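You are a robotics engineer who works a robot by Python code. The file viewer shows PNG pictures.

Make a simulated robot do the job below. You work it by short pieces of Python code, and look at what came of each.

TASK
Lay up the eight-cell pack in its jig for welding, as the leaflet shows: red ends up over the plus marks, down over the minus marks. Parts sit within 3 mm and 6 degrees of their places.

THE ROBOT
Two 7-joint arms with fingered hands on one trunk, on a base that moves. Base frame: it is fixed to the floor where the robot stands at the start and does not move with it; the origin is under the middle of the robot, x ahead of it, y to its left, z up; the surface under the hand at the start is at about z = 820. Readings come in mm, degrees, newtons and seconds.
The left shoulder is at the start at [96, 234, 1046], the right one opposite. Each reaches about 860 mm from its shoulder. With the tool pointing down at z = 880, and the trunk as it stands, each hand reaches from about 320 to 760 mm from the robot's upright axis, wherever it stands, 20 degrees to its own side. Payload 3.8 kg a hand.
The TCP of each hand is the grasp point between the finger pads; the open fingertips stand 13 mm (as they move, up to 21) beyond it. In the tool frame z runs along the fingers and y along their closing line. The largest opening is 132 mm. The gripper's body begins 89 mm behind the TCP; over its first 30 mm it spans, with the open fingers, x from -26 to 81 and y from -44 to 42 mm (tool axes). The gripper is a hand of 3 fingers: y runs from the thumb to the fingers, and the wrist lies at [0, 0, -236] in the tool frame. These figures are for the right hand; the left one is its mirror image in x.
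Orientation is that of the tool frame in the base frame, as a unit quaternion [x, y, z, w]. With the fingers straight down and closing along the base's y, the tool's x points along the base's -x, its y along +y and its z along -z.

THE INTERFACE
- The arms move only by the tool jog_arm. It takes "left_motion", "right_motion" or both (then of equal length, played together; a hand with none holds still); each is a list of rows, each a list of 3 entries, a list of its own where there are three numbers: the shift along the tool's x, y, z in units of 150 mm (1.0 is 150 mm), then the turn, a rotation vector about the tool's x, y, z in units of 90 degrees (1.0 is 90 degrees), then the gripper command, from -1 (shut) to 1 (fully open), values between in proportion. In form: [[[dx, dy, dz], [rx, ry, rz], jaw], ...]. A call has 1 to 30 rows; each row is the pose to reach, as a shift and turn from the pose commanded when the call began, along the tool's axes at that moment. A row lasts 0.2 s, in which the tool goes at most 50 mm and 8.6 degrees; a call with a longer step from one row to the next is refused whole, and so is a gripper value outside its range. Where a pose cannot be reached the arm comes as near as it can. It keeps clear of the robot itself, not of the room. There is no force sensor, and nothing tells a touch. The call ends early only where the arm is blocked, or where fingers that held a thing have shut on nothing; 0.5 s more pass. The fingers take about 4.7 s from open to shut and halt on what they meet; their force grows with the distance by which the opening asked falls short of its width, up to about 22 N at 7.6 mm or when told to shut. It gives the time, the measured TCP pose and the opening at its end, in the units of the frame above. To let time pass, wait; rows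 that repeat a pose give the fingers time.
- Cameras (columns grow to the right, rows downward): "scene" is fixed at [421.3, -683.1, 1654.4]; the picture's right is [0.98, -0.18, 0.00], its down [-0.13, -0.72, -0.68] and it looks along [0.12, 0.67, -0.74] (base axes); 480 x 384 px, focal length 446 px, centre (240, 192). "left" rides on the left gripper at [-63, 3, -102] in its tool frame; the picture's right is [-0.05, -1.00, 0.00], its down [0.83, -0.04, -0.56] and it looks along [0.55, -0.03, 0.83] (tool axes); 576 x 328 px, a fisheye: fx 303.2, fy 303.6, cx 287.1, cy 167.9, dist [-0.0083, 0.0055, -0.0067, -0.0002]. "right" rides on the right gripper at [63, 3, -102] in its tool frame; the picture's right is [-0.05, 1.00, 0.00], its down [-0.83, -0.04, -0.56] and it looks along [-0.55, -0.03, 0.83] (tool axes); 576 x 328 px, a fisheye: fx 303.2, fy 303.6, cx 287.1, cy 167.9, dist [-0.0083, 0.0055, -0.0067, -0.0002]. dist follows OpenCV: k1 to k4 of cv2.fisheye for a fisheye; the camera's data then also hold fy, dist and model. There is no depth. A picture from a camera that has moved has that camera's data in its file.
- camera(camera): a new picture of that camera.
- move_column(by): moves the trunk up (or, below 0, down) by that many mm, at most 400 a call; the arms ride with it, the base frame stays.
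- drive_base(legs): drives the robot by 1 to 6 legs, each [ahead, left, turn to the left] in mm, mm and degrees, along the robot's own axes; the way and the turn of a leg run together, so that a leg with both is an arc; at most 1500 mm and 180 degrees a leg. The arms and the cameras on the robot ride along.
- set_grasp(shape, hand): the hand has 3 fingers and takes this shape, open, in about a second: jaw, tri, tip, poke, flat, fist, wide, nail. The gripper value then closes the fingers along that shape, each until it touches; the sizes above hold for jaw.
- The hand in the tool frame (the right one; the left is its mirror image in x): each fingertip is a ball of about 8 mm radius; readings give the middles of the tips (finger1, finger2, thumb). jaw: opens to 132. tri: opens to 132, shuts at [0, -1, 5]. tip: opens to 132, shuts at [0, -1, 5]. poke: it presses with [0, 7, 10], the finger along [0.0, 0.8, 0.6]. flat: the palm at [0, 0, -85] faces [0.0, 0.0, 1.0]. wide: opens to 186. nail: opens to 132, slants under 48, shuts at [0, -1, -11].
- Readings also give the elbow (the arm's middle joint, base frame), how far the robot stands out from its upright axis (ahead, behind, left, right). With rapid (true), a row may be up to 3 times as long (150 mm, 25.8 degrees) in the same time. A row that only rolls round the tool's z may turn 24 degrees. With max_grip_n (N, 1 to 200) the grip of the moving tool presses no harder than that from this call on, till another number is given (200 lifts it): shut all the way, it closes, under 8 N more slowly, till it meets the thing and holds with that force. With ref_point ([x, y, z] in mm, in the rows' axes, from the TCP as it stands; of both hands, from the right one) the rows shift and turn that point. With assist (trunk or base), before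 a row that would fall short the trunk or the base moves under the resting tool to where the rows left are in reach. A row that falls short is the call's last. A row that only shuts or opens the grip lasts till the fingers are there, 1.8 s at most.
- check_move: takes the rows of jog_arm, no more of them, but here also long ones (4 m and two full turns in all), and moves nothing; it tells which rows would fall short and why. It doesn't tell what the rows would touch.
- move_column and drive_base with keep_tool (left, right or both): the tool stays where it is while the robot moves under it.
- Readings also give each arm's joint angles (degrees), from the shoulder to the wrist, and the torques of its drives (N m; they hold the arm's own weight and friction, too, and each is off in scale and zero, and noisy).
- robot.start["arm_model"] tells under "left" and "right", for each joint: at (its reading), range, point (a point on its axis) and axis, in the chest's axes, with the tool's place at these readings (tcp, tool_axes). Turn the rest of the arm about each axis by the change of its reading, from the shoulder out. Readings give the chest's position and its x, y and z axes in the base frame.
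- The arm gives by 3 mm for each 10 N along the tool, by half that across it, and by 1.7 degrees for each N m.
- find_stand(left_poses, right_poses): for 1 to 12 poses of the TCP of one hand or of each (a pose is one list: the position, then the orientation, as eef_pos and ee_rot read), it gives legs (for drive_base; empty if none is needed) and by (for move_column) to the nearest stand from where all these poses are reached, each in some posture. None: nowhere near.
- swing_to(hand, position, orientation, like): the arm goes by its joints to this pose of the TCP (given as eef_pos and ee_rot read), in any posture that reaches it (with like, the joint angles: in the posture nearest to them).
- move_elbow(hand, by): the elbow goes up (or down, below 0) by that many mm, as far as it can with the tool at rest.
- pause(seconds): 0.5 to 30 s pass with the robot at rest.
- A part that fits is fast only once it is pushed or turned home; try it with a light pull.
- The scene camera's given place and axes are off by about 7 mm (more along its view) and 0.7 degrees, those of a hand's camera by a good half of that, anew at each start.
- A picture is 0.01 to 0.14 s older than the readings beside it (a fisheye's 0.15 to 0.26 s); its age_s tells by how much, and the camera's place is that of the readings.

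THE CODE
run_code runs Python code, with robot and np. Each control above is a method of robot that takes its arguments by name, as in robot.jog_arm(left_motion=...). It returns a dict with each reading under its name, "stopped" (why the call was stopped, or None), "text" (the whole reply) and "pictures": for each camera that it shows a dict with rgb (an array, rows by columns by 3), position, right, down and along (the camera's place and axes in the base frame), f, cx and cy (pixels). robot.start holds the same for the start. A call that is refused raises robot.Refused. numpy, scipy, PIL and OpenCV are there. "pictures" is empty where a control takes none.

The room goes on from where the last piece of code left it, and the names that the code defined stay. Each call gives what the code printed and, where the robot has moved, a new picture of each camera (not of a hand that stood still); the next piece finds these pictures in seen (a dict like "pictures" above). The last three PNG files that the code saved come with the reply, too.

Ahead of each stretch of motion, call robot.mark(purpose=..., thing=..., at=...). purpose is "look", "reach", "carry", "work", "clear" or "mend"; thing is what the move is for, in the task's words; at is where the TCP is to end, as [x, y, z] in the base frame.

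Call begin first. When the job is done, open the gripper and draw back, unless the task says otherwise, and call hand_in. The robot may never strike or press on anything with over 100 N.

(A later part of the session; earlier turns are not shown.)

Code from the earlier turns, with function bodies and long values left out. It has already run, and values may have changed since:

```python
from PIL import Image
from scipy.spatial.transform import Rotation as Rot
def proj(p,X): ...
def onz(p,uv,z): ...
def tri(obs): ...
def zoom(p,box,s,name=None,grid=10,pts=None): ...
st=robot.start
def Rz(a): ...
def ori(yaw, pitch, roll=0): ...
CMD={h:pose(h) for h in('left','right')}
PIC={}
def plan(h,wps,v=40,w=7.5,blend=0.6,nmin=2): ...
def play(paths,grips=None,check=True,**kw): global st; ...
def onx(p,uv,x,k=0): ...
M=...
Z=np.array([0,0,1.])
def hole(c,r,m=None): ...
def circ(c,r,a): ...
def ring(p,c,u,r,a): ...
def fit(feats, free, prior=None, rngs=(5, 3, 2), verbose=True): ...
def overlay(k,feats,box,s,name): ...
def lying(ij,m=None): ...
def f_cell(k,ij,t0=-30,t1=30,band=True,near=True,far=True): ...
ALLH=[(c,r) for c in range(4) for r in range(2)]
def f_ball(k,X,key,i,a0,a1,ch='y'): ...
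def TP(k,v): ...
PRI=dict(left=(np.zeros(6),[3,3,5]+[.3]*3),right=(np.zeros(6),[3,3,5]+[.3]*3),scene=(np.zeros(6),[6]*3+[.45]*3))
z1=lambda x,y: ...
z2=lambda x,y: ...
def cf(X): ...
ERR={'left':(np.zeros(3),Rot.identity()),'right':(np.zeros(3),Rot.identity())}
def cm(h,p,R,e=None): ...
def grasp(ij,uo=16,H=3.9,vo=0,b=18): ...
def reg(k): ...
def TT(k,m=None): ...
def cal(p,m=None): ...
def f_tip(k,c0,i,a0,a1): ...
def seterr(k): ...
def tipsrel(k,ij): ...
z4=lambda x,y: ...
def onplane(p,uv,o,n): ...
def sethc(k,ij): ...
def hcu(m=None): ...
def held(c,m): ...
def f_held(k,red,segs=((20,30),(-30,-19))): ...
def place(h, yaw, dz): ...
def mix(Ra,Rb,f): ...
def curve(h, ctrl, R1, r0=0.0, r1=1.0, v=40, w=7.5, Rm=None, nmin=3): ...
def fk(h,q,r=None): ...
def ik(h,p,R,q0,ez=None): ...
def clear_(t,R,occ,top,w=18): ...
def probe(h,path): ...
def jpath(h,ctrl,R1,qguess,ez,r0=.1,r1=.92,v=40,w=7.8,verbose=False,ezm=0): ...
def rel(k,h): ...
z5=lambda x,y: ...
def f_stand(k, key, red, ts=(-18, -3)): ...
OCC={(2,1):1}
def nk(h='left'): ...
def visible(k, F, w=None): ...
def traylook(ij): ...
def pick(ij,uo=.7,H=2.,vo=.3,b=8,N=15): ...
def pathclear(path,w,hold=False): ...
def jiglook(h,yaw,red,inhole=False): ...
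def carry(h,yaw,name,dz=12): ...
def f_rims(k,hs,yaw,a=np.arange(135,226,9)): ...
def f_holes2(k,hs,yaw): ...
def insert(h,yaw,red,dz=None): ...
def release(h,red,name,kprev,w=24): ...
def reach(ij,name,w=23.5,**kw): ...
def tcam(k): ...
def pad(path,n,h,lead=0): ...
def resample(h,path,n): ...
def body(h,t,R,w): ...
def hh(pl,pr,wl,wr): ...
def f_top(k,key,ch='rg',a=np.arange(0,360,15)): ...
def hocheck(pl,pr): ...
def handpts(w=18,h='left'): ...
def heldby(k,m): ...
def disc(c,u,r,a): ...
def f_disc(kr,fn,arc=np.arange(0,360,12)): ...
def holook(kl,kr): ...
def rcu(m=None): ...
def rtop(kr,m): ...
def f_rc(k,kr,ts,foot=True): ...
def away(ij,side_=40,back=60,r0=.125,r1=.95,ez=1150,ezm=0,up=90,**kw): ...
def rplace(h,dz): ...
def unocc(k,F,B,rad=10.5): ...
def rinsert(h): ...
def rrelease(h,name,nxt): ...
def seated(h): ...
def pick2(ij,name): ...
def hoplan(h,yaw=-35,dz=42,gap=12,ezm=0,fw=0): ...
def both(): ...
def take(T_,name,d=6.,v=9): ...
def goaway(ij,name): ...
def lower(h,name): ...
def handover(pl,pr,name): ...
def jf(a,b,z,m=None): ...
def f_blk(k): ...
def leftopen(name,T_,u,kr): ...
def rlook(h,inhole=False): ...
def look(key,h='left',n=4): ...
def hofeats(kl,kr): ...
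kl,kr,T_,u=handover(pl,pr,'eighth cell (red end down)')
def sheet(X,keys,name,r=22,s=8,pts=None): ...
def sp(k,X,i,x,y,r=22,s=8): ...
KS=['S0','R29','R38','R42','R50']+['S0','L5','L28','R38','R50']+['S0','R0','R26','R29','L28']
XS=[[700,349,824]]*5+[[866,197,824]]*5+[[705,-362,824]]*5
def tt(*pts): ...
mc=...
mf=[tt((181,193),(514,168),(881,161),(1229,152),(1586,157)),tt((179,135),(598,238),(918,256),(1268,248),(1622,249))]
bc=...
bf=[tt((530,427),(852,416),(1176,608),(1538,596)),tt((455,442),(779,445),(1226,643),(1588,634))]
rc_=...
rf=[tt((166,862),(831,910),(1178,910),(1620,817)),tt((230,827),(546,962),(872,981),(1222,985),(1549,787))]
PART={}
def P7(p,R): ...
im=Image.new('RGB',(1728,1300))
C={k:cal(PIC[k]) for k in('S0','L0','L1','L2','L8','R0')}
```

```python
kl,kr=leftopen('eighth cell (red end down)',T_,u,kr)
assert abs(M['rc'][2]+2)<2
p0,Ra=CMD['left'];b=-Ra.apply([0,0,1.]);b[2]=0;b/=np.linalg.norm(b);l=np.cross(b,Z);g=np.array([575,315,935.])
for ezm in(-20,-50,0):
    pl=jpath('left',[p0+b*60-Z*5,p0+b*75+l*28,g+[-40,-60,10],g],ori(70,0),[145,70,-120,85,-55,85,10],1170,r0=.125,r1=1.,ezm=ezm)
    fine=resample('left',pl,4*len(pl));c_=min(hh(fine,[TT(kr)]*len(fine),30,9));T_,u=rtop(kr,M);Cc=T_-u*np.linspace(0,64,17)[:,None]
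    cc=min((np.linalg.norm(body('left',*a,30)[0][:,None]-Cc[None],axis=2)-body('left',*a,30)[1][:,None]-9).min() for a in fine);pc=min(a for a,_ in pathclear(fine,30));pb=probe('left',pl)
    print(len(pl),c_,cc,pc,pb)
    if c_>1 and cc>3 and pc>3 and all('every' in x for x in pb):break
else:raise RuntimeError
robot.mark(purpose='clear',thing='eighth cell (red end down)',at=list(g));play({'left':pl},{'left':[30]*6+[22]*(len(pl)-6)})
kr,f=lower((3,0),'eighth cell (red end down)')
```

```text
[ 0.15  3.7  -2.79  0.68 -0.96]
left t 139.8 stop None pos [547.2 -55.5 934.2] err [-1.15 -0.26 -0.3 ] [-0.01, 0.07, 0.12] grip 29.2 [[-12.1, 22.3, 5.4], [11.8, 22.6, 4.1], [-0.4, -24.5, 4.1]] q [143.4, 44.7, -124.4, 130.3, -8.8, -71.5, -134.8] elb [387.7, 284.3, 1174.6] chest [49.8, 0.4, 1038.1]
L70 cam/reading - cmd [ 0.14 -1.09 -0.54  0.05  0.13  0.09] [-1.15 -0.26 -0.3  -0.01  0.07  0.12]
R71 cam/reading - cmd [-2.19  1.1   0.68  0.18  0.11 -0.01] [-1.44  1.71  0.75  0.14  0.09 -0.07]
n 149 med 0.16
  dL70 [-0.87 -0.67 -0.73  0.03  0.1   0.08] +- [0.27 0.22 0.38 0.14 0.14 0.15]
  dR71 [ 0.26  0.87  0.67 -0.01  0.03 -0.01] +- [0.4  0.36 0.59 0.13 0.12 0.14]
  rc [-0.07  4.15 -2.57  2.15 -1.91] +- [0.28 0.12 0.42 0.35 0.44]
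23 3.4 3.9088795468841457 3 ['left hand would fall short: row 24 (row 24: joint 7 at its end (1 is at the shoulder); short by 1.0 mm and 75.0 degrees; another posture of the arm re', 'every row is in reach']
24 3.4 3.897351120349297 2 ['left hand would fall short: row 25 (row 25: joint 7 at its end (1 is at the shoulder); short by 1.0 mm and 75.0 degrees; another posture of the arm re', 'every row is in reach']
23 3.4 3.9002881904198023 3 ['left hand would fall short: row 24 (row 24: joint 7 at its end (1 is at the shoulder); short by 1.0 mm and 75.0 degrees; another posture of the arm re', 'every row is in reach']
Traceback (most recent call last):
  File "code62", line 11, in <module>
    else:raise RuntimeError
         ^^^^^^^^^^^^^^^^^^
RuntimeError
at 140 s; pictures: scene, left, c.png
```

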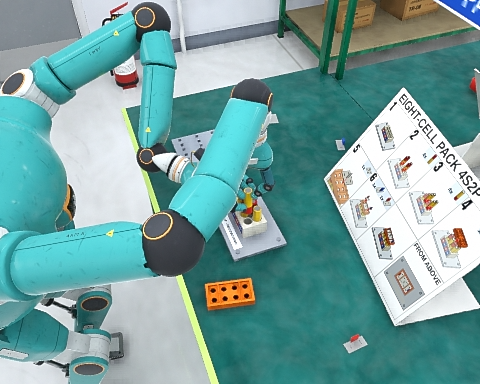

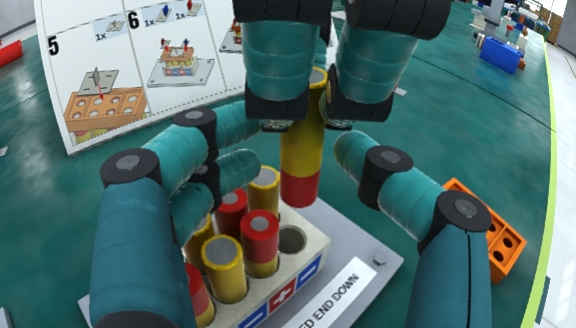

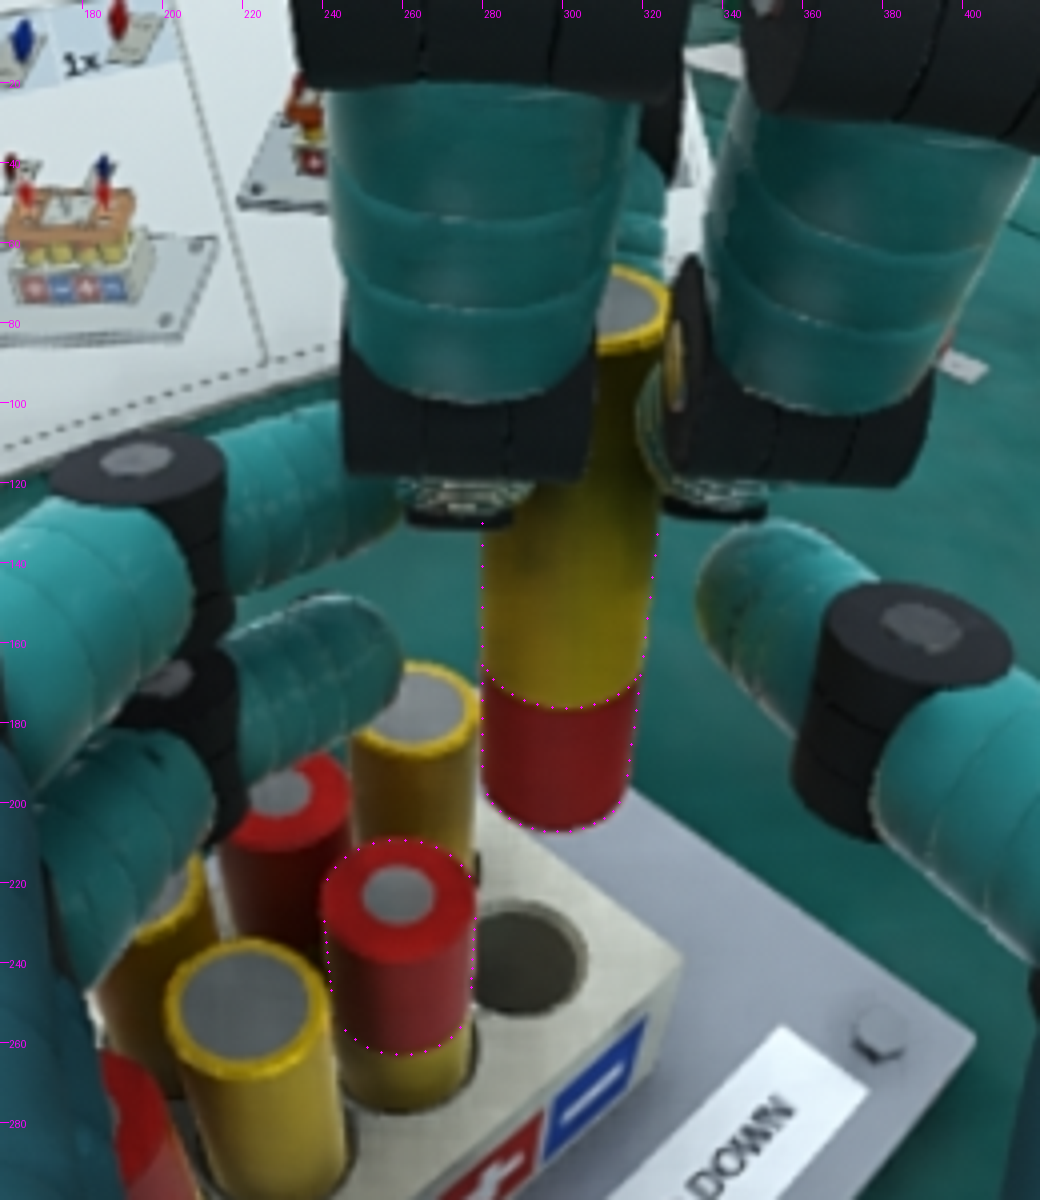

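```python
g=np.array([560,300,935.]);done=False
for yw in(40,20):
  for ezm in(0,-30,30):
    pl=jpath('left',[p0+b*60-Z*3,p0+b*75+l*28+Z*15,g+[-30,-50,15],g],ori(yw,0),[145,70,-120,85,-55,85,-20],1170,r0=.15,r1=.95,ezm=ezm)
    fine=resample('left',pl,4*len(pl));c_=min(hh(fine,[TT(kr)]*len(fine),30,9))
    cc=min((np.linalg.norm(body('left',*a,30)[0][:,None]-Cc[None],axis=2)-body('left',*a,30)[1][:,None]-9).min() for a in fine);pc=min(a for a,_ in pathclear(fine,30));pb=probe('left',pl)
    print(yw,ezm,len(pl),c_,cc,pc,pb)
    if c_>1 and cc>3 and pc>3 and all('every' in x for x in pb):done=True;break
  if done:break
assert done
robot.mark(purpose='clear',thing='eighth cell (red end down)',at=list(g));play({'left':pl},{'left':[30]*6+[22]*(len(pl)-6)})
kr,f=lower((3,0),'eighth cell (red end down)')
```

```text
40 0 21 3.1 3.902042551849407 10 ['left hand would fall short: row 22 (row 22: joint 7 at its end (1 is at the shoulder); short by 2.0 mm and 103.0 degrees; another posture of the arm r', 'every row is in reach']
40 -30 21 3.1 3.9189510095926554 9 ['left hand would fall short: row 22 (row 22: joint 7 at its end (1 is at the shoulder); short by 2.0 mm and 103.0 degrees; another posture of the arm r', 'every row is in reach']
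40 30 20 3.2 3.9147577492278973 11 ['left hand would fall short: row 21 (row 21: joint 7 at its end (1 is at the shoulder); short by 2.0 mm and 103.0 degrees; another posture of the arm r', 'every row is in reach']
20 0 19 3.2 3.909774841194851 12 ['every row is in reach', 'every row is in reach']
left t 144.1 stop None pos [559.  298.8 935.6] err [-1.  -1.2  0.6] [-0.04, 0.23, -0.08] grip 21.8 [[-12.4, 19.0, 4.8], [11.2, 19.0, 4.4], [-0.3, -20.1, 4.6]] q [153.0, 75.7, -122.2, 88.3, -59.9, 80.6, -38.2] elb [295.8, 433.3, 1205.6] chest [49.8, 0.5, 1038.3]
R72 cam/reading - cmd [-2.39  1.4   0.38  0.17  0.1   0.01] [-1.54  2.11  0.45  0.14  0.09 -0.07]
n 113 med 0.11
  dR72 [ 0.19  0.91  0.48  0.04  0.06 -0.02] +- [0.36 0.35 0.62 0.14 0.13 0.14]
  rc [-0.07  4.17 -2.57  2.06 -1.97] +- [0.17 0.1  0.25 0.2  0.22]
foot-hole [-0.67 -3.01 40.34] tilt [-0.35  2.75]
right t 145.5 stop None pos [554.9 -61.7 929.2] err [-0.78  1.73  0.44] [-0.15, -0.22, -0.15] grip 6.9 [[11.4, 11.5, 5.0], [-11.8, 12.6, 5.3], [-0.2, -13.6, 5.0]] q [128.5, 50.3, -76.9, 84.1, 105.1, -93.5, -83.7] elb [397.1, -320.9, 1128.0] chest [49.8, 0.3, 1038.4]
R73 cam/reading - cmd [-2.7   1.46  0.75 -0.06 -0.29 -0.12] [-0.78  1.73  0.44 -0.15 -0.22 -0.15]
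n 112 med 0.4
  dR73 [ 0.29  1.25  1.21 -0.12 -0.21 -0.08] +- [0.38 0.31 0.58 0.14 0.13 0.14]
  rc [-0.01  4.   -2.55  2.4  -0.74] +- [0.19 0.21 0.26 0.23 0.28]
foot-hole [-0.85  0.46  7.68] tilt [ 0.95 -0.23]
at 146 s; pictures: scene, right, left, b.png
```

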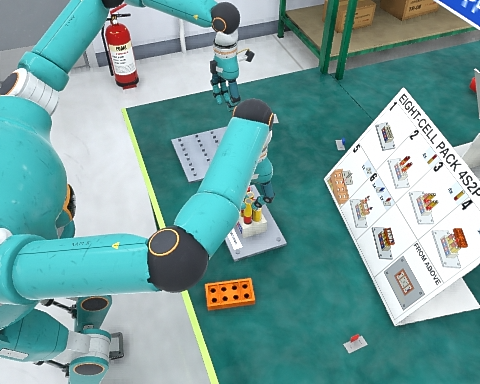

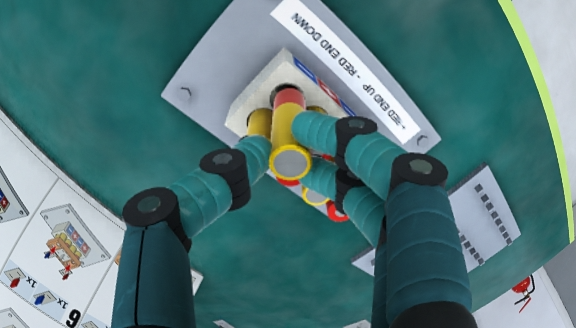

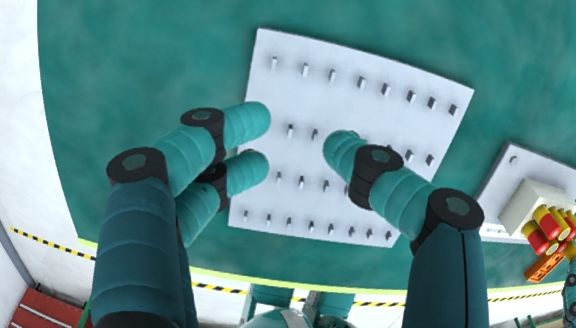

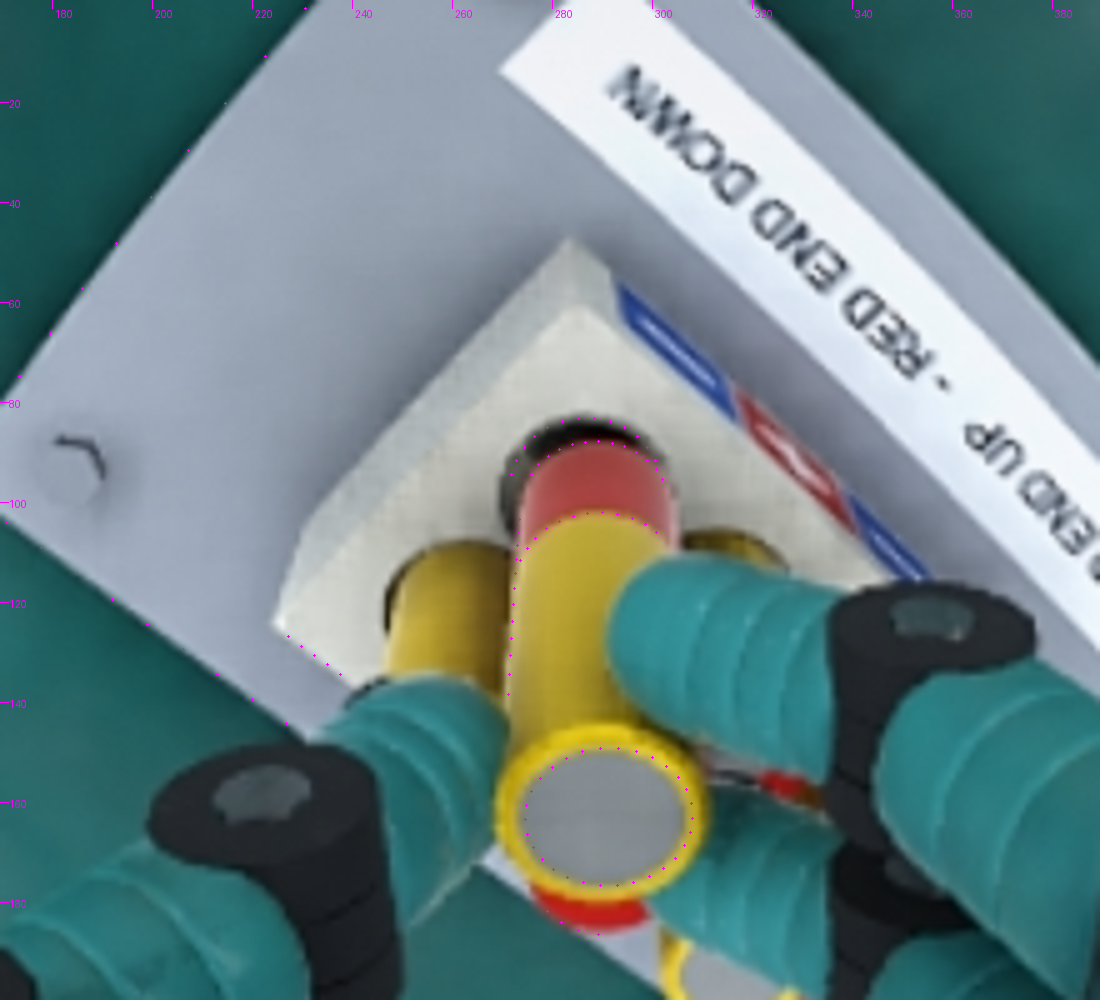

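```python
M['rc'][1]=3.5;kr,f=rlook((3,0))
z0=M['rc'][2];kr,f=rinsert((3,0))
# orange holder model: pose [x,y,z top,yaw of long axis], sizes [half length, half width, height, pocket depth, window radius]
M['cap']=np.array([486,-217,834.,-1.5]);M['cs']=np.array([49.,26.6,15.,3.5,5.]);PRI['cs']=(M['cs'].copy(),[1,1,2,1.5,.5])
def cappose(m):c=m['cap'];return c[:3],Rz(c[3])
def f_cap(k,fn=cappose,holes=ALLH,edges_=True):
    def W(m,X):t,R=fn(m);return t+R.apply(X)
    F=[(k,(lambda c,m,h=h:W(m,circ(np.array([(1.5-h[0])*m['jd'][0],(.5-h[1])*m['jd'][0],-m['cs'][3]]),m['cs'][4],np.arange(0,360,24)))),'y') for h in holes]
    def ed(c,m,ax,sg):
        t,R=fn(m);v=R.inv().apply(c['position']-t);X=np.zeros((12,3));X[:,ax]=sg*m['cs'][ax];X[:,1-ax]=np.linspace(-.85,.85,12)*m['cs'][1-ax]
        if v[ax]*sg>m['cs'][ax]:X[:,2]=-m['cs'][2]
        return W(m,X)
    if edges_:F+=[(k,(lambda c,m,ax=ax,sg=sg:ed(c,m,ax,sg)),'rb') for ax in(0,1) for sg in(1,-1)]
    return F
FP=f_cap('S0')+f_cap('R0')+f_cap('L28',holes=[])+f_cap('L41',holes=[])+f_cap('L10',holes=[])+f_cap('R29',holes=[])
fit(FP,['cap','cs'],PRI,(3,2,2))
im=Image.new('RGB',(1500,620));im.paste(overlay('L41',FP,(430,145,540,255),5.5,None),(0,0));im.paste(overlay('R0',FP,(180,90,250,170),7,None),(610,0));im.paste(overlay('S0',FP,(198,270,262,320),6,None),(1110,0));im.save('a.png')
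```

```text
R74 cam/reading - cmd [-2.7   1.46  0.75 -0.06 -0.29 -0.12] [-0.78  1.73  0.44 -0.15 -0.22 -0.15]
n 111 med 0.2
  dR74 [ 0.29  1.23  1.22 -0.12 -0.21 -0.08] +- [0.38 0.31 0.58 0.14 0.13 0.14]
  rc [-0.03  3.44 -2.58  2.48 -0.06] +- [0.17 0.11 0.25 0.2  0.21]
foot-hole [-1.06  0.49  7.73] tilt [ 1.56 -0.53]
dz -7.571046772024033
right t 146.7 stop None pos [553.5 -63.6 914.1] err [-1.57 -0.24  0.52] [0.06, -0.0, -0.1] grip 6.7 [[11.4, 11.5, 5.0], [-11.8, 12.6, 5.3], [-0.8, -14.1, 5.8]] q [127.1, 50.7, -77.3, 86.5, 102.9, -91.5, -82.5] elb [396.8, -331.4, 1121.5] chest [49.8, 0.4, 1038.4]
R75 cam/reading - cmd [-2.23 -0.33  1.34  0.31 -0.03 -0.06] [-1.57 -0.24  0.52  0.06 -0.   -0.1 ]
n 97 med 0.17
  dR75 [ 0.38  0.26  1.75  0.08 -0.05  0.  ] +- [0.28 0.29 0.36 0.13 0.12 0.13]
  rc [-0.02  3.5  -2.65  2.69  0.82] +- [0.34 0.12 0.55 0.38 0.4 ]
foot-hole [-1.08 -0.4  -6.96] tilt [ 1.01 -0.51]
n 480 med 0.29
  cap [ 485.71 -218.7   836.01   -1.18] +- [0.13 0.16 0.35 0.28]
  cs [48.96 26.07 17.11  7.05  5.31] +- [0.18 0.39 0.68 0.47 0.13]
at 147 s; pictures: scene, right, b.png, a.png
```

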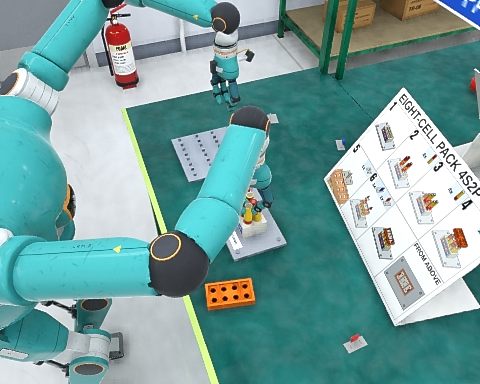

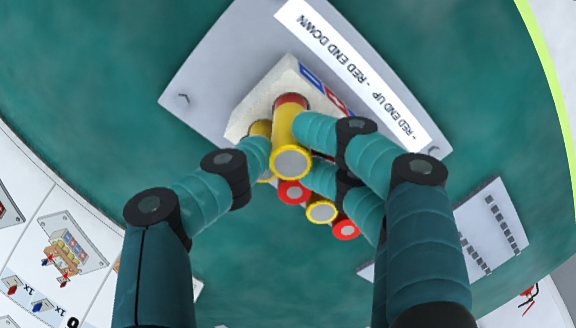

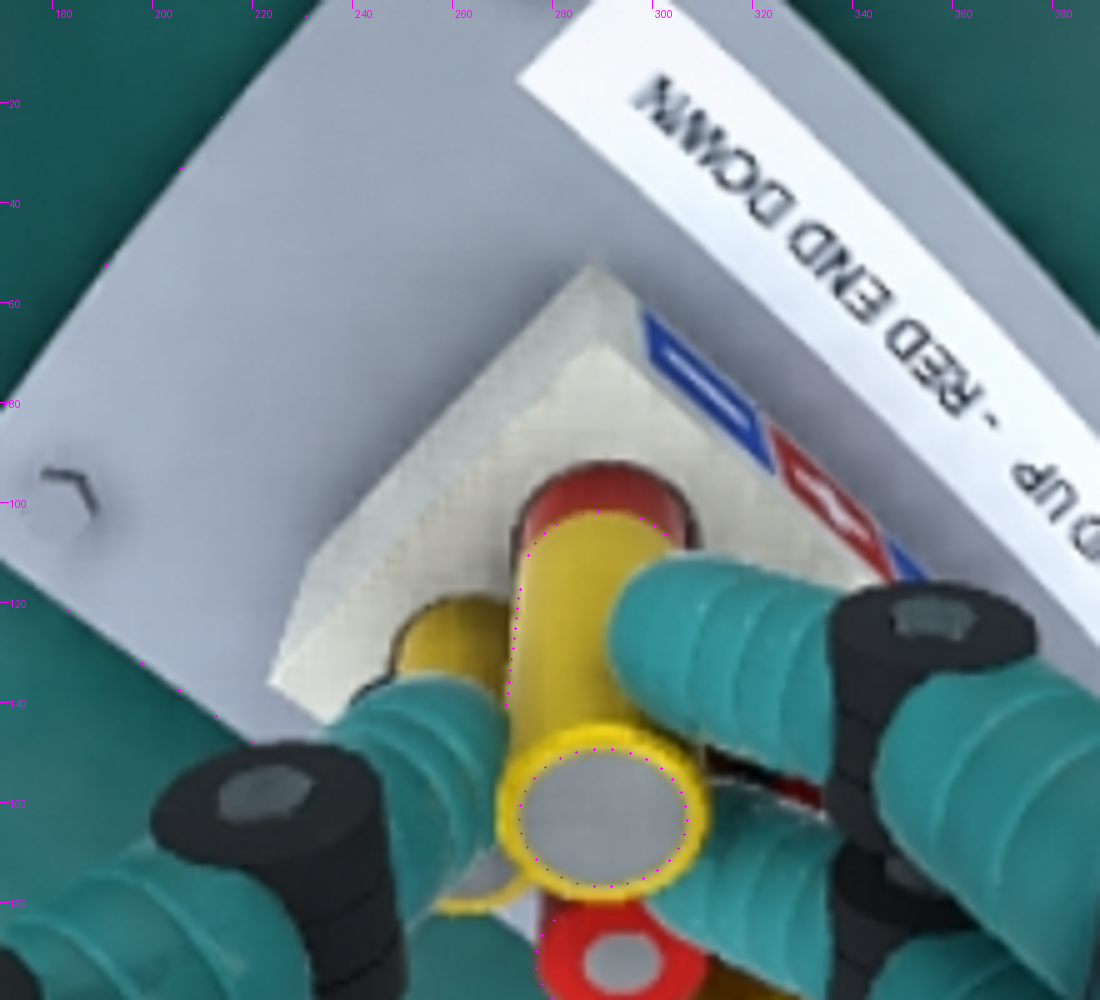

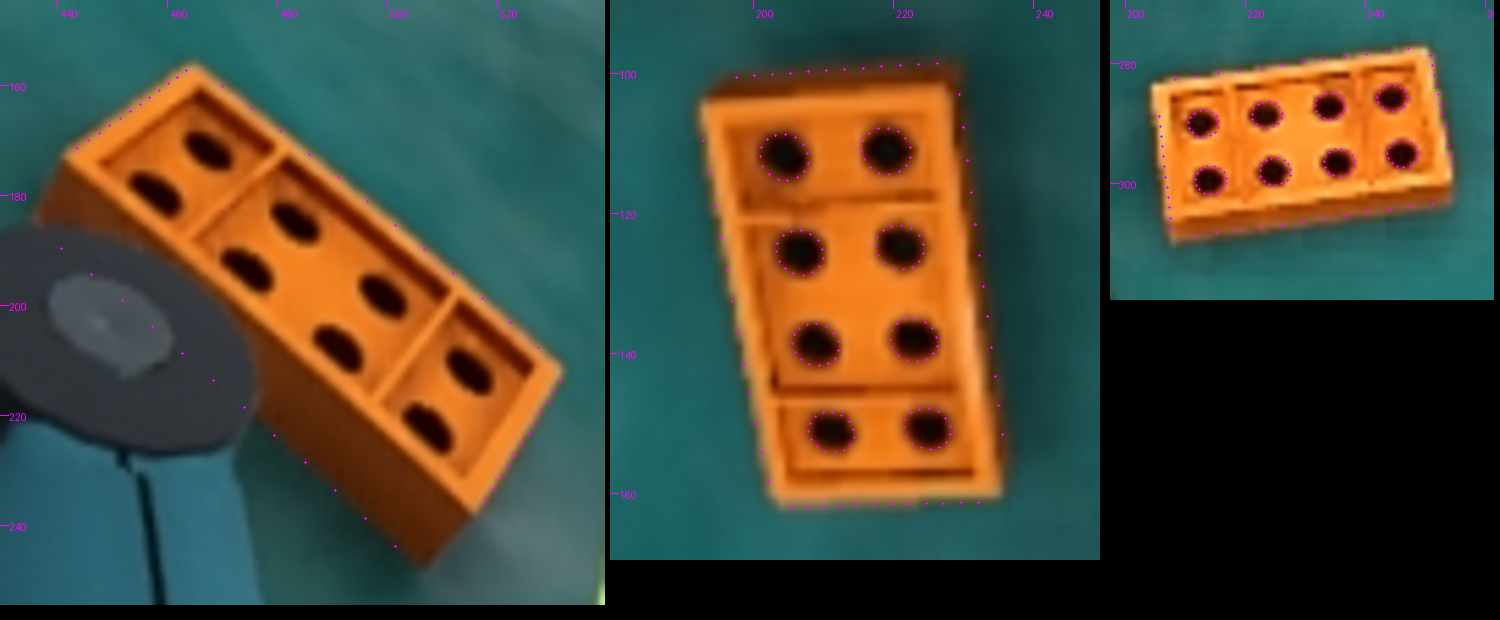

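```python
robot.mark(purpose='clear',thing='eighth cell (red end down)',at=list(CMD['right'][0]));kp=kr
play({'right':[CMD['right']]},{'right':26});OCC[(3,0)]=-1
k=nk('right');look(k,'right');M['d'+k]=M['d'+kp].copy();M['s30']=hole(3,0)+Z*36.5;PRI['s30']=(M['s30'].copy(),[.5,.5,6])
F=f_disc(k,lambda m:(m['s30'],Z));fit(F,['s30'],PRI,(5,2));print(M['s30']-hole(3,0));overlay(k,F,(170,30,390,250),4,'b.png')
uv=proj(cal(PIC[k]),M['s30']).round().astype(int);px=PIC[k]['rgb'][uv[1],uv[0]];print(px);assert np.ptp(px)<35 and abs(M['s30'][2]-897.5)<2.5
RC=ori(88.8,0);g=np.array([485.7,-218.3,834.]);robot.mark(purpose='reach',thing='orange top holder',at=list(g))
p0=CMD['right'][0];g=g+Z*45
play({'right':curve('right',[p0+Z*35+[0,-15,0],g+Z*60,g],RC,.1,.9,v=15)},{'right':114})
kr=nk('right');look(kr,'right');M['d'+kr][:3]+=[1.3,.4,.3]
F=visible(kr,f_cap(kr));overlay(kr,F,(110,0,470,220),4.5,'a.png')
```

```text
right t 148.0 stop None pos [553.7 -63.8 914.4] err [-1.37 -0.44  0.82] [0.06, -0.0, -0.1] grip 26.0 [[12.2, 21.4, 5.2], [-12.1, 20.9, 4.8], [-0.2, -22.1, 4.3]] q [127.1, 50.7, -77.3, 86.5, 102.9, -91.5, -82.5] elb [396.8, -331.4, 1121.5] chest [49.8, 0.4, 1038.4]
R76 cam/reading - cmd [-2.03 -0.62  1.65  0.32 -0.03 -0.06] [-1.37 -0.44  0.82  0.06 -0.   -0.1 ]
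n 30 med 0.31
  s30 [551.91 -60.3  898.51] +- [0.3  0.39 0.8 ]
[-0.52  0.03 37.29]
[145.5  153.75 160.  ]
right t 151.3 stop None pos [ 485.7 -217.4  877.6] err [ 0.   0.9 -1.4] [0.24, 0.08, 0.07] grip 112.9 [[11.7, 64.9, 6.3], [-12.1, 64.9, 6.0], [-0.3, -66.2, 4.0]] q [116.9, 78.0, -74.4, 111.8, 102.1, -90.1, -118.2] elb [316.3, -462.6, 1105.8] chest [49.8, 0.4, 1038.7]
R77 cam/reading - cmd [-0.82  1.16  0.41  0.3   0.2   0.17] [ 0.    0.9  -1.4   0.24  0.08  0.07]
at 151 s; pictures: scene, right, b.png, a.png
```

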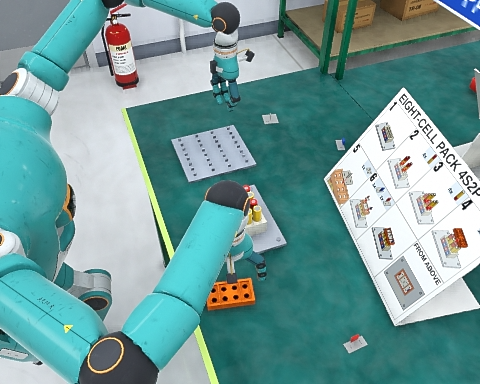

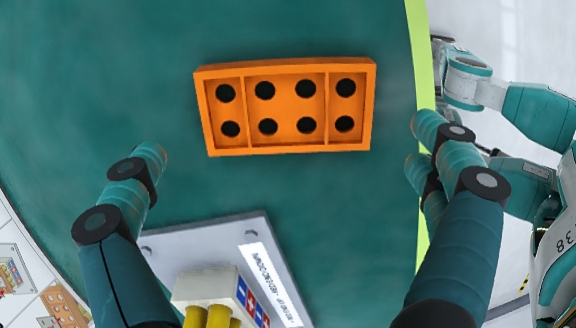

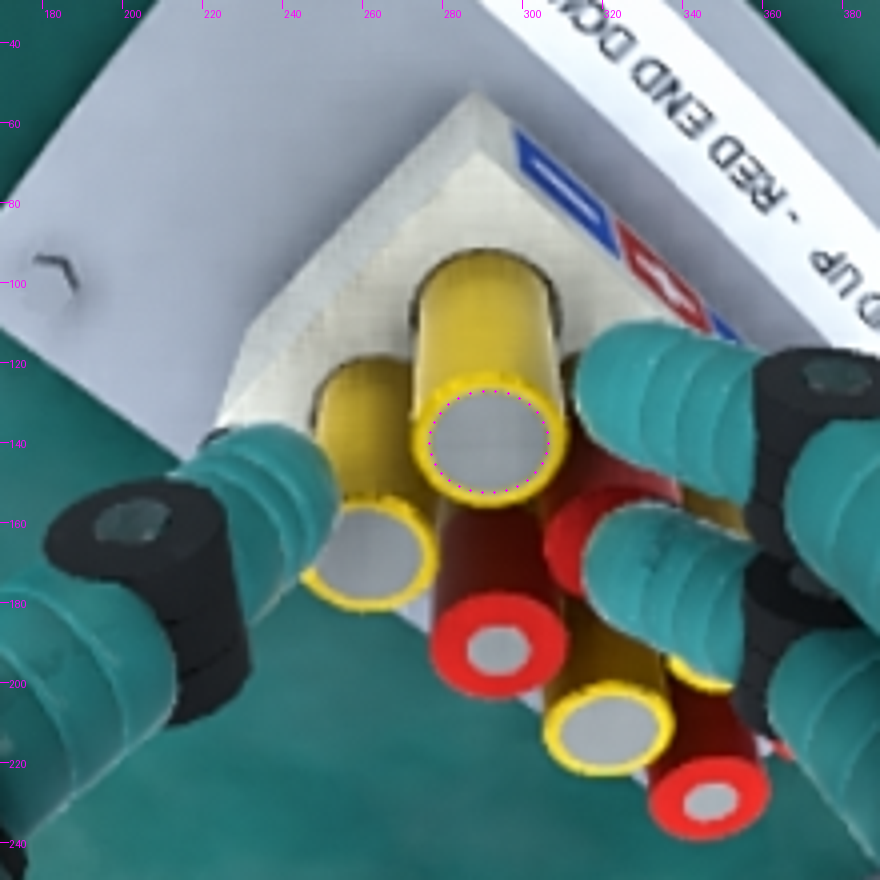

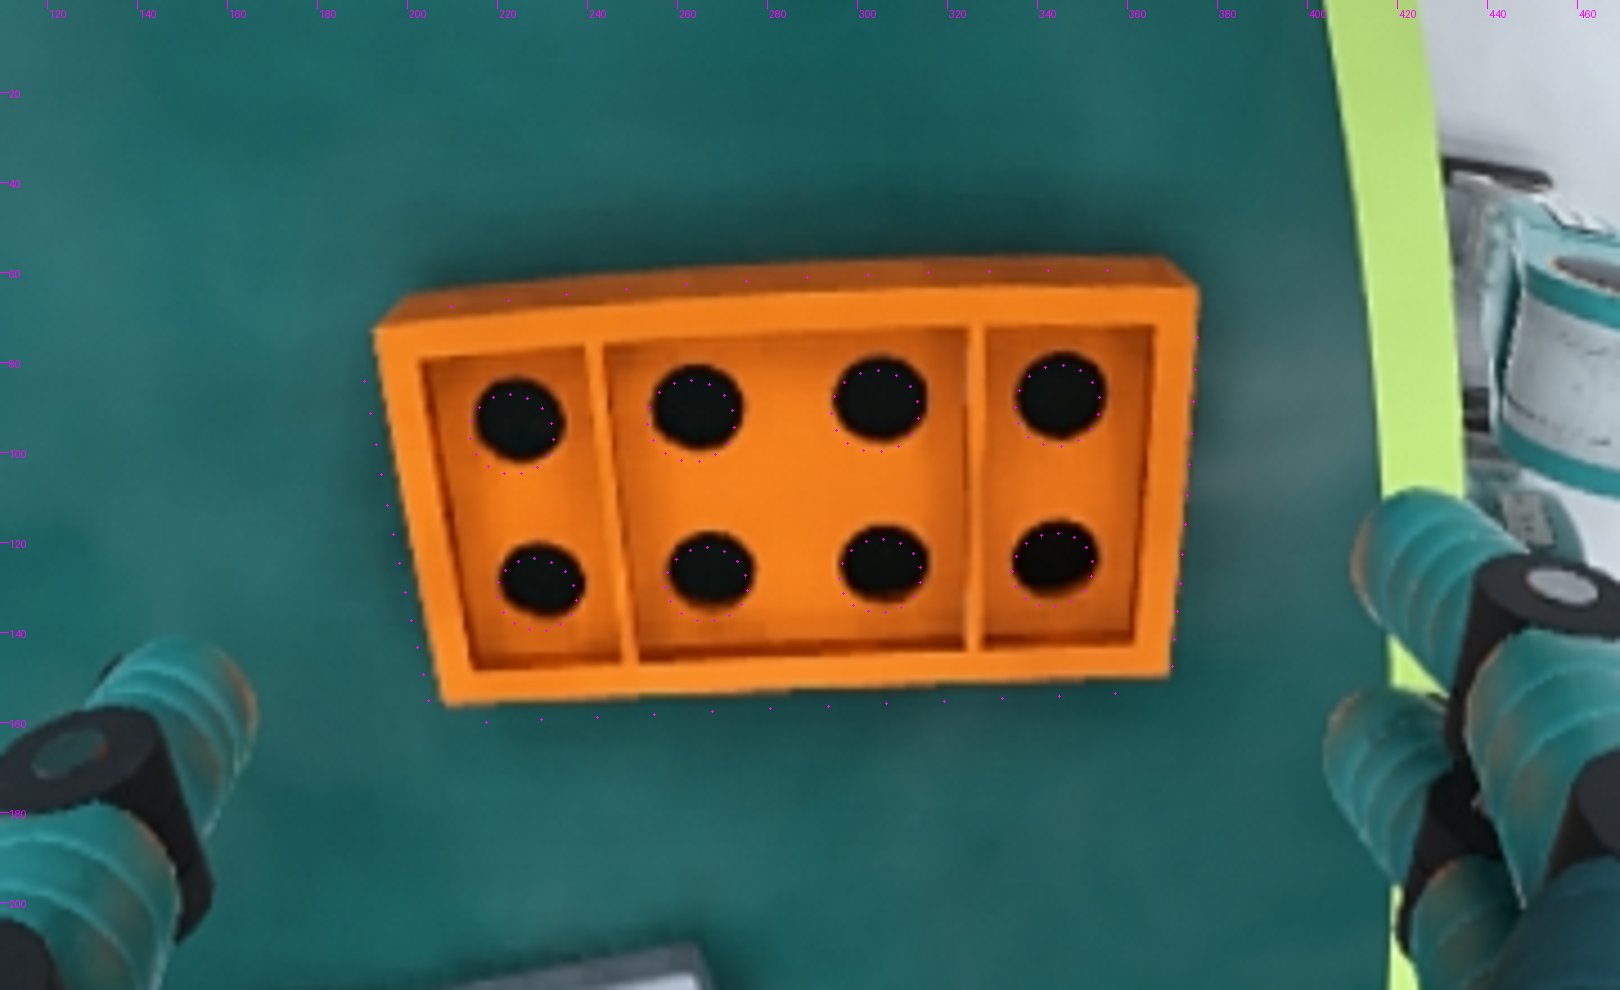

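```python
M['cs'][3]=4;M['cap'][:3]=[486.3,-219.5,834];PRI['cs']=(np.array([49,26.6,16,4,5.5]),[1,1,2,1,.5])
FP=f_cap('S0')+f_cap('R0')+visible('L41',f_cap('L41'),13)+f_cap('L28')+f_cap(kr);KC=kr
fit(f_cap(kr),['cap'],PRI,(6,3))
fit(FP+visible(kr,f_blk(kr)[:1]),['cap','cs','d'+kr],PRI,(4,2,2));seterr(kr)
t,R=TT(kr);print(R.inv().apply(M['cap'][:3]-t))
c=cal(PIC[kr]);zz=lambda x,y:np.array([110+x/4.5-.5,y/4.5-.5]);ct,cR=cappose(M)
for uv in[(420,360),(1156,324),(471,671),(1135,645),(586,345),(604,344),(968,324),(985,324),(623,663),(639,662)]:print(cR.inv().apply(onz(c,zz(*uv),ct[2])-ct))
overlay(kr,FP,(170,40,400,170),7,'a.png');overlay('L41',FP,(430,145,540,255),6,'b.png')
```

```text
n 168 med 0.55
  cap [ 484.92 -220.    832.47   -1.56] +- [0.09 0.16 0.32 0.2 ]
n 842 med 0.3
  cap [ 485.82 -219.28  835.72   -1.31] +- [0.11 0.18 0.29 0.16]
  cs [48.87 26.32 16.65  5.02  5.6 ] +- [0.15 0.2  0.56 0.28 0.05]
  dR77 [ 1.79  1.66  2.78  0.25 -0.01  0.2 ] +- [0.19 0.28 0.36 0.14 0.14 0.13]
[ 2.88  1.63 46.05]
[ 43.46 -21.79   0.  ]
[-43.76 -21.89   0.  ]
[43.97 21.29  0.  ]
[-43.81  21.56   0.  ]
[ 23.15 -21.76   0.  ]
[ 21.01 -21.71   0.  ]
[-21.33 -22.02   0.  ]
[-23.32 -21.98   0.  ]
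[23.35 21.26  0.  ]
[21.23 21.23  0.  ]
at 151 s; pictures: a.png, b.png
```

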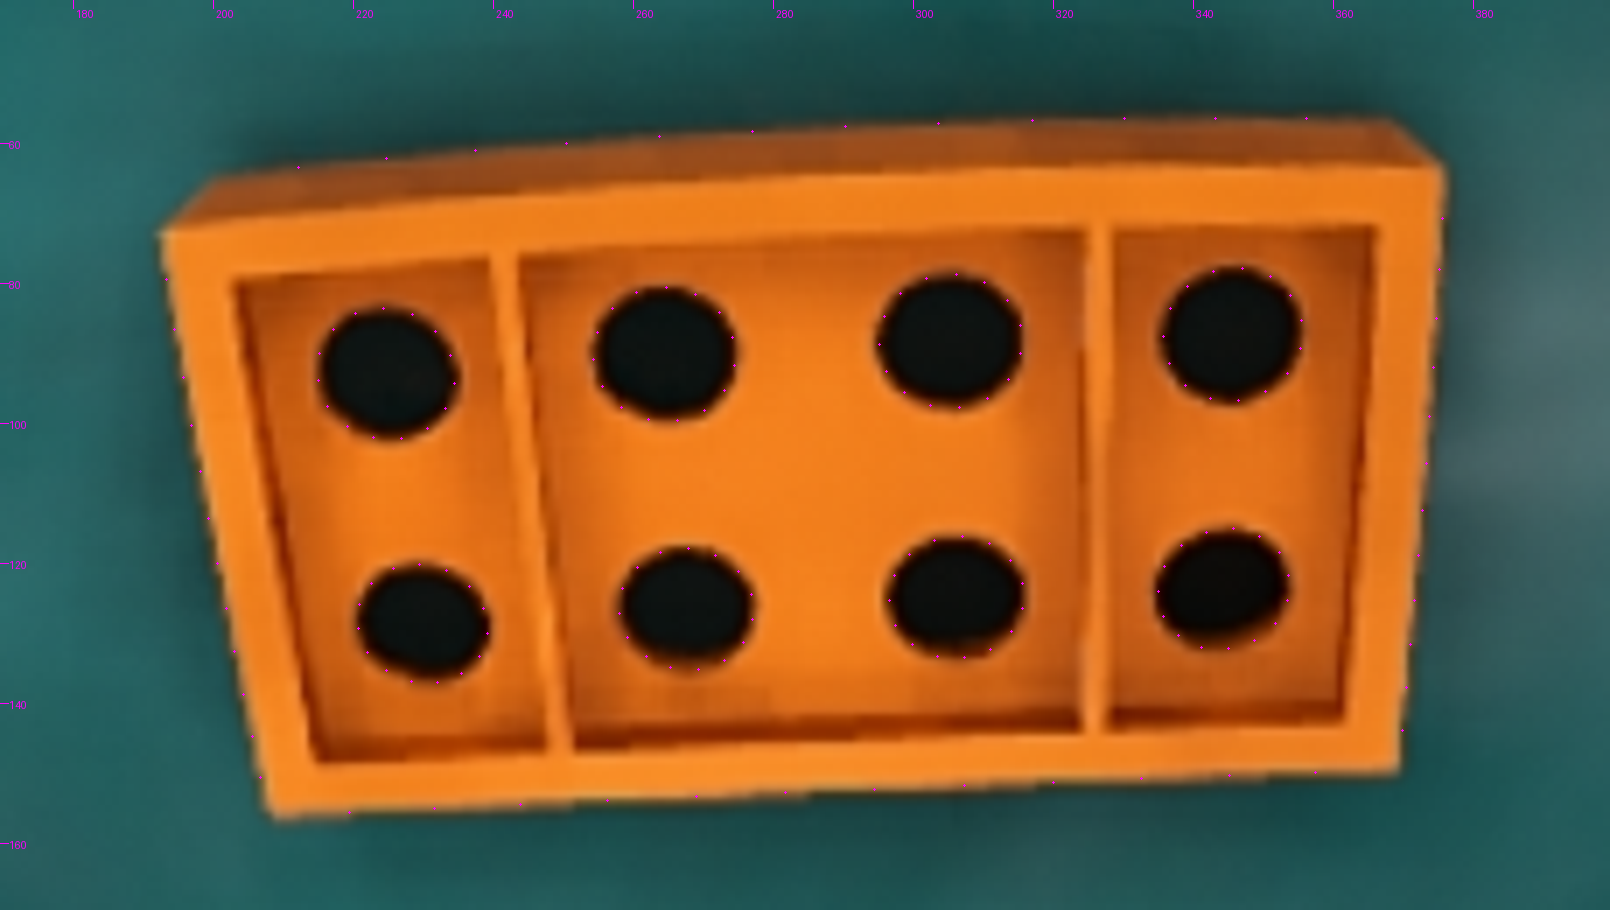

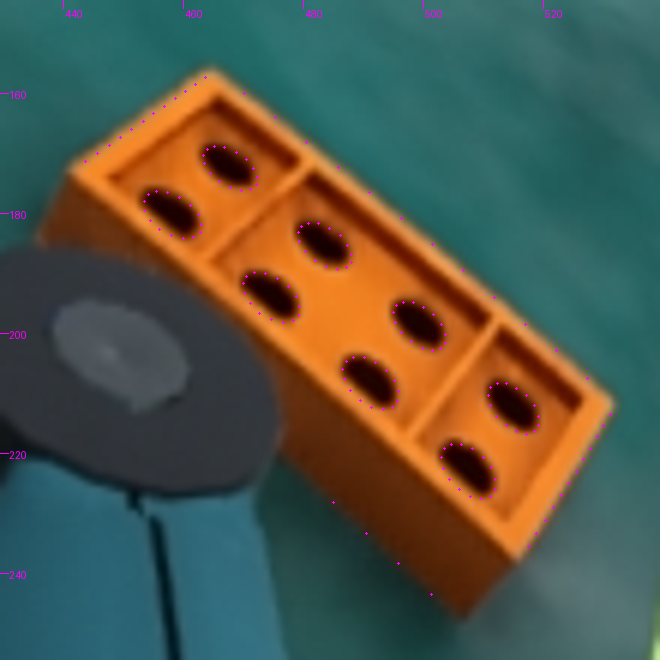

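```python
RC=ori(M['cap'][3]+90,0);g=M['cap'][:3]+Z*.7-RC.apply([0,-.4,0]);ERR['right']=(ERR['right'][0]-[.3,.3,.8],ERR['right'][1])
path=plan('right',[cm('right',g,RC)],v=13);path.append(path[-1])
play({'right':path},{'right':[114,112]+[108]*(len(path)-3)+[0]},max_grip_n=15)
kr=nk('right');look(kr,'right');M['d'+kr][:3]+=[1.3,.4,.3]
t,R=TT(kr);ct,cR=cappose(M);CR0=R.inv()*cR;M['ch']=np.r_[R.inv().apply(ct-t),0,0,0];PRI['ch']=(M['ch'].copy(),[2,2,2,1.5,1.5,1.5])
def capheld(k):
    def fn(m):t,R=TT(k,m);return t+R.apply(m['ch'][:3]),R*Rot.from_rotvec(np.radians(m['ch'][3:]))*CR0
    return fn
F=visible(kr,f_cap(kr,capheld(kr)));fit(F,['ch'],PRI,(7,3,2));print(capheld(kr)(M)[0],capheld(kr)(M)[1].as_rotvec(degrees=True))
overlay(kr,F,(110,50,470,240),4.5,'a.png')
```

```text
right t 154.0 stop None pos [ 484.1 -218.9  833.3] err [ 0.17  1.74 -1.14] [0.41, 0.15, -0.11] grip 92.0 [[12.5, 53.4, 5.1], [-12.5, 52.9, 5.4], [0.3, -55.8, 3.5]] q [113.9, 77.8, -78.3, 113.5, 98.3, -84.6, -117.2] elb [316.8, -464.9, 1092.0] chest [49.8, 0.4, 1037.9]
R78 cam/reading - cmd [-1.29  3.14  0.05  0.54  0.25 -0.04] [ 0.17  1.74 -1.14  0.41  0.15 -0.11]
n 151 med 0.3
  ch [ 0.88 -0.06 -0.86 -0.44 -0.28  0.1 ] +- [0.14 0.12 0.25 0.41 0.45 0.23]
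[ 484.9  -219.5   835.24] [ 0.29  0.44 -1.41]
at 154 s; pictures: scene, right, a.png
```

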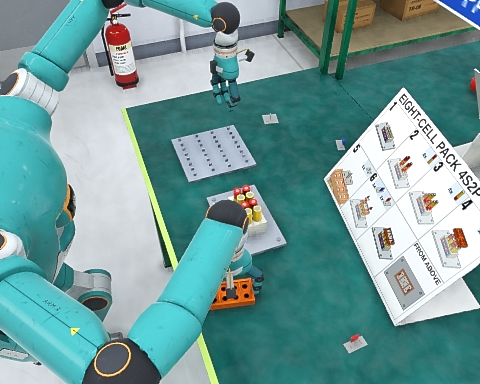

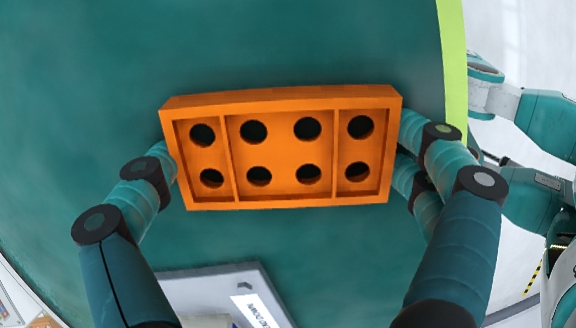

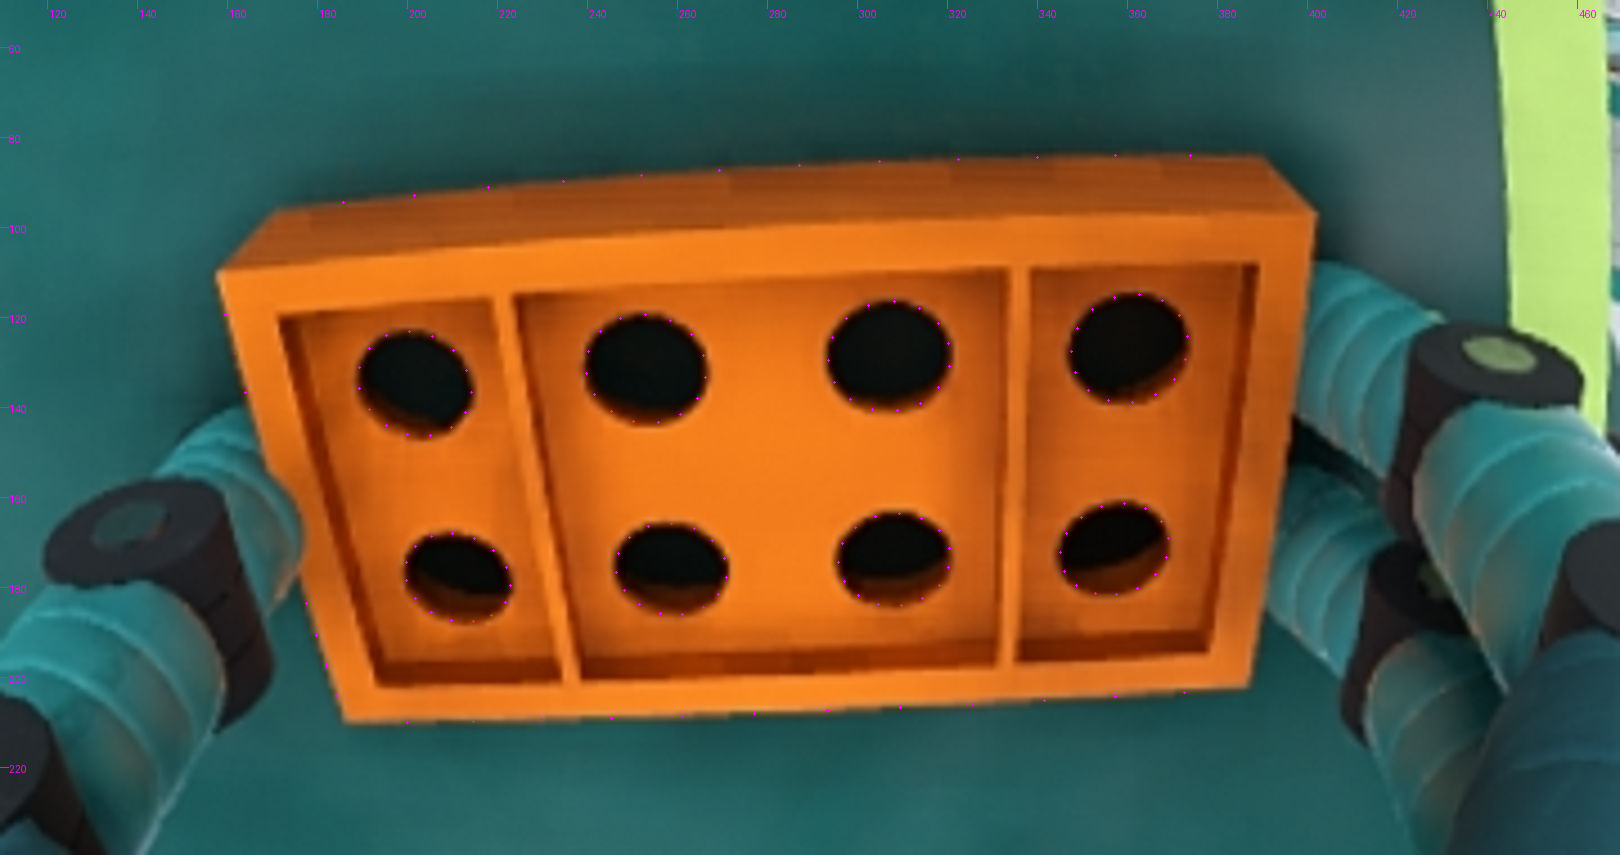

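```python
def capplace(zb):
    Rc=Rz(M['jig'][3]-90);R=Rc*(Rot.from_rotvec(np.radians(M['ch'][3:]))*CR0).inv()
    return np.r_[M['jig'][:2],zb+M['cs'][2]]-R.apply(M['ch'][:3]),R
g,R=cm('right',*capplace(898+12),e=(np.array([.6,.3,1.]),Rot.identity()));p0=CMD['right'][0]
path=curve('right',[p0+Z*110,g+Z*35+[-10,-30,0],g+Z*20,g],R,.08,.85,v=30,w=7)
print([np.round(p).tolist() for p,_ in path])
robot.mark(purpose='carry',thing='orange top holder',at=list(capplace(889)[0]));play({'right':path})
kr=nk('right');look(kr,'right');M['d'+kr][:3]+=[1.3,.4,.3];kl=nk();look(kl);look('S3','scene')
F=visible(kr,f_cap(kr,capheld(kr),holes=[]))
overlay(kr,F,(110,0,470,240),4.5,'a.png');zoom(PIC[kl],(470,130,576,290),7,'b.png')
```

```text
[[484.0, -220.0, 846.0], [487.0, -212.0, 873.0], [493.0, -196.0, 896.0], [501.0, -176.0, 912.0], [508.0, -158.0, 923.0], [515.0, -139.0, 931.0], [521.0, -122.0, 937.0], [528.0, -105.0, 941.0], [533.0, -90.0, 943.0], [539.0, -75.0, 944.0], [544.0, -61.0, 944.0], [549.0, -49.0, 943.0], [553.0, -37.0, 940.0], [556.0, -29.0, 934.0], [557.0, -25.0, 925.0]]
right t 157.3 stop None pos [556.5 -25.6 924.1] err [-0.68 -0.42 -0.68] [0.33, -0.15, -0.1] grip 90.9 [[12.5, 53.4, 5.1], [-12.5, 52.9, 5.4], [0.3, -55.8, 3.5]] q [132.1, 43.2, -81.4, 78.7, 105.9, -92.7, -36.4] elb [402.7, -283.0, 1136.3] chest [49.9, 0.4, 1038.4]
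R79 cam/reading - cmd [-2.08  0.18  0.87  0.45 -0.28 -0.08] [-0.68 -0.42 -0.68  0.33 -0.15 -0.1 ]
L80 cam/reading - cmd [-1.79 -0.11  0.1  -0.1   0.25  0.07] [-1.   -1.    0.5  -0.13  0.09  0.04]
at 157 s; pictures: scene, right, a.png, b.png
```

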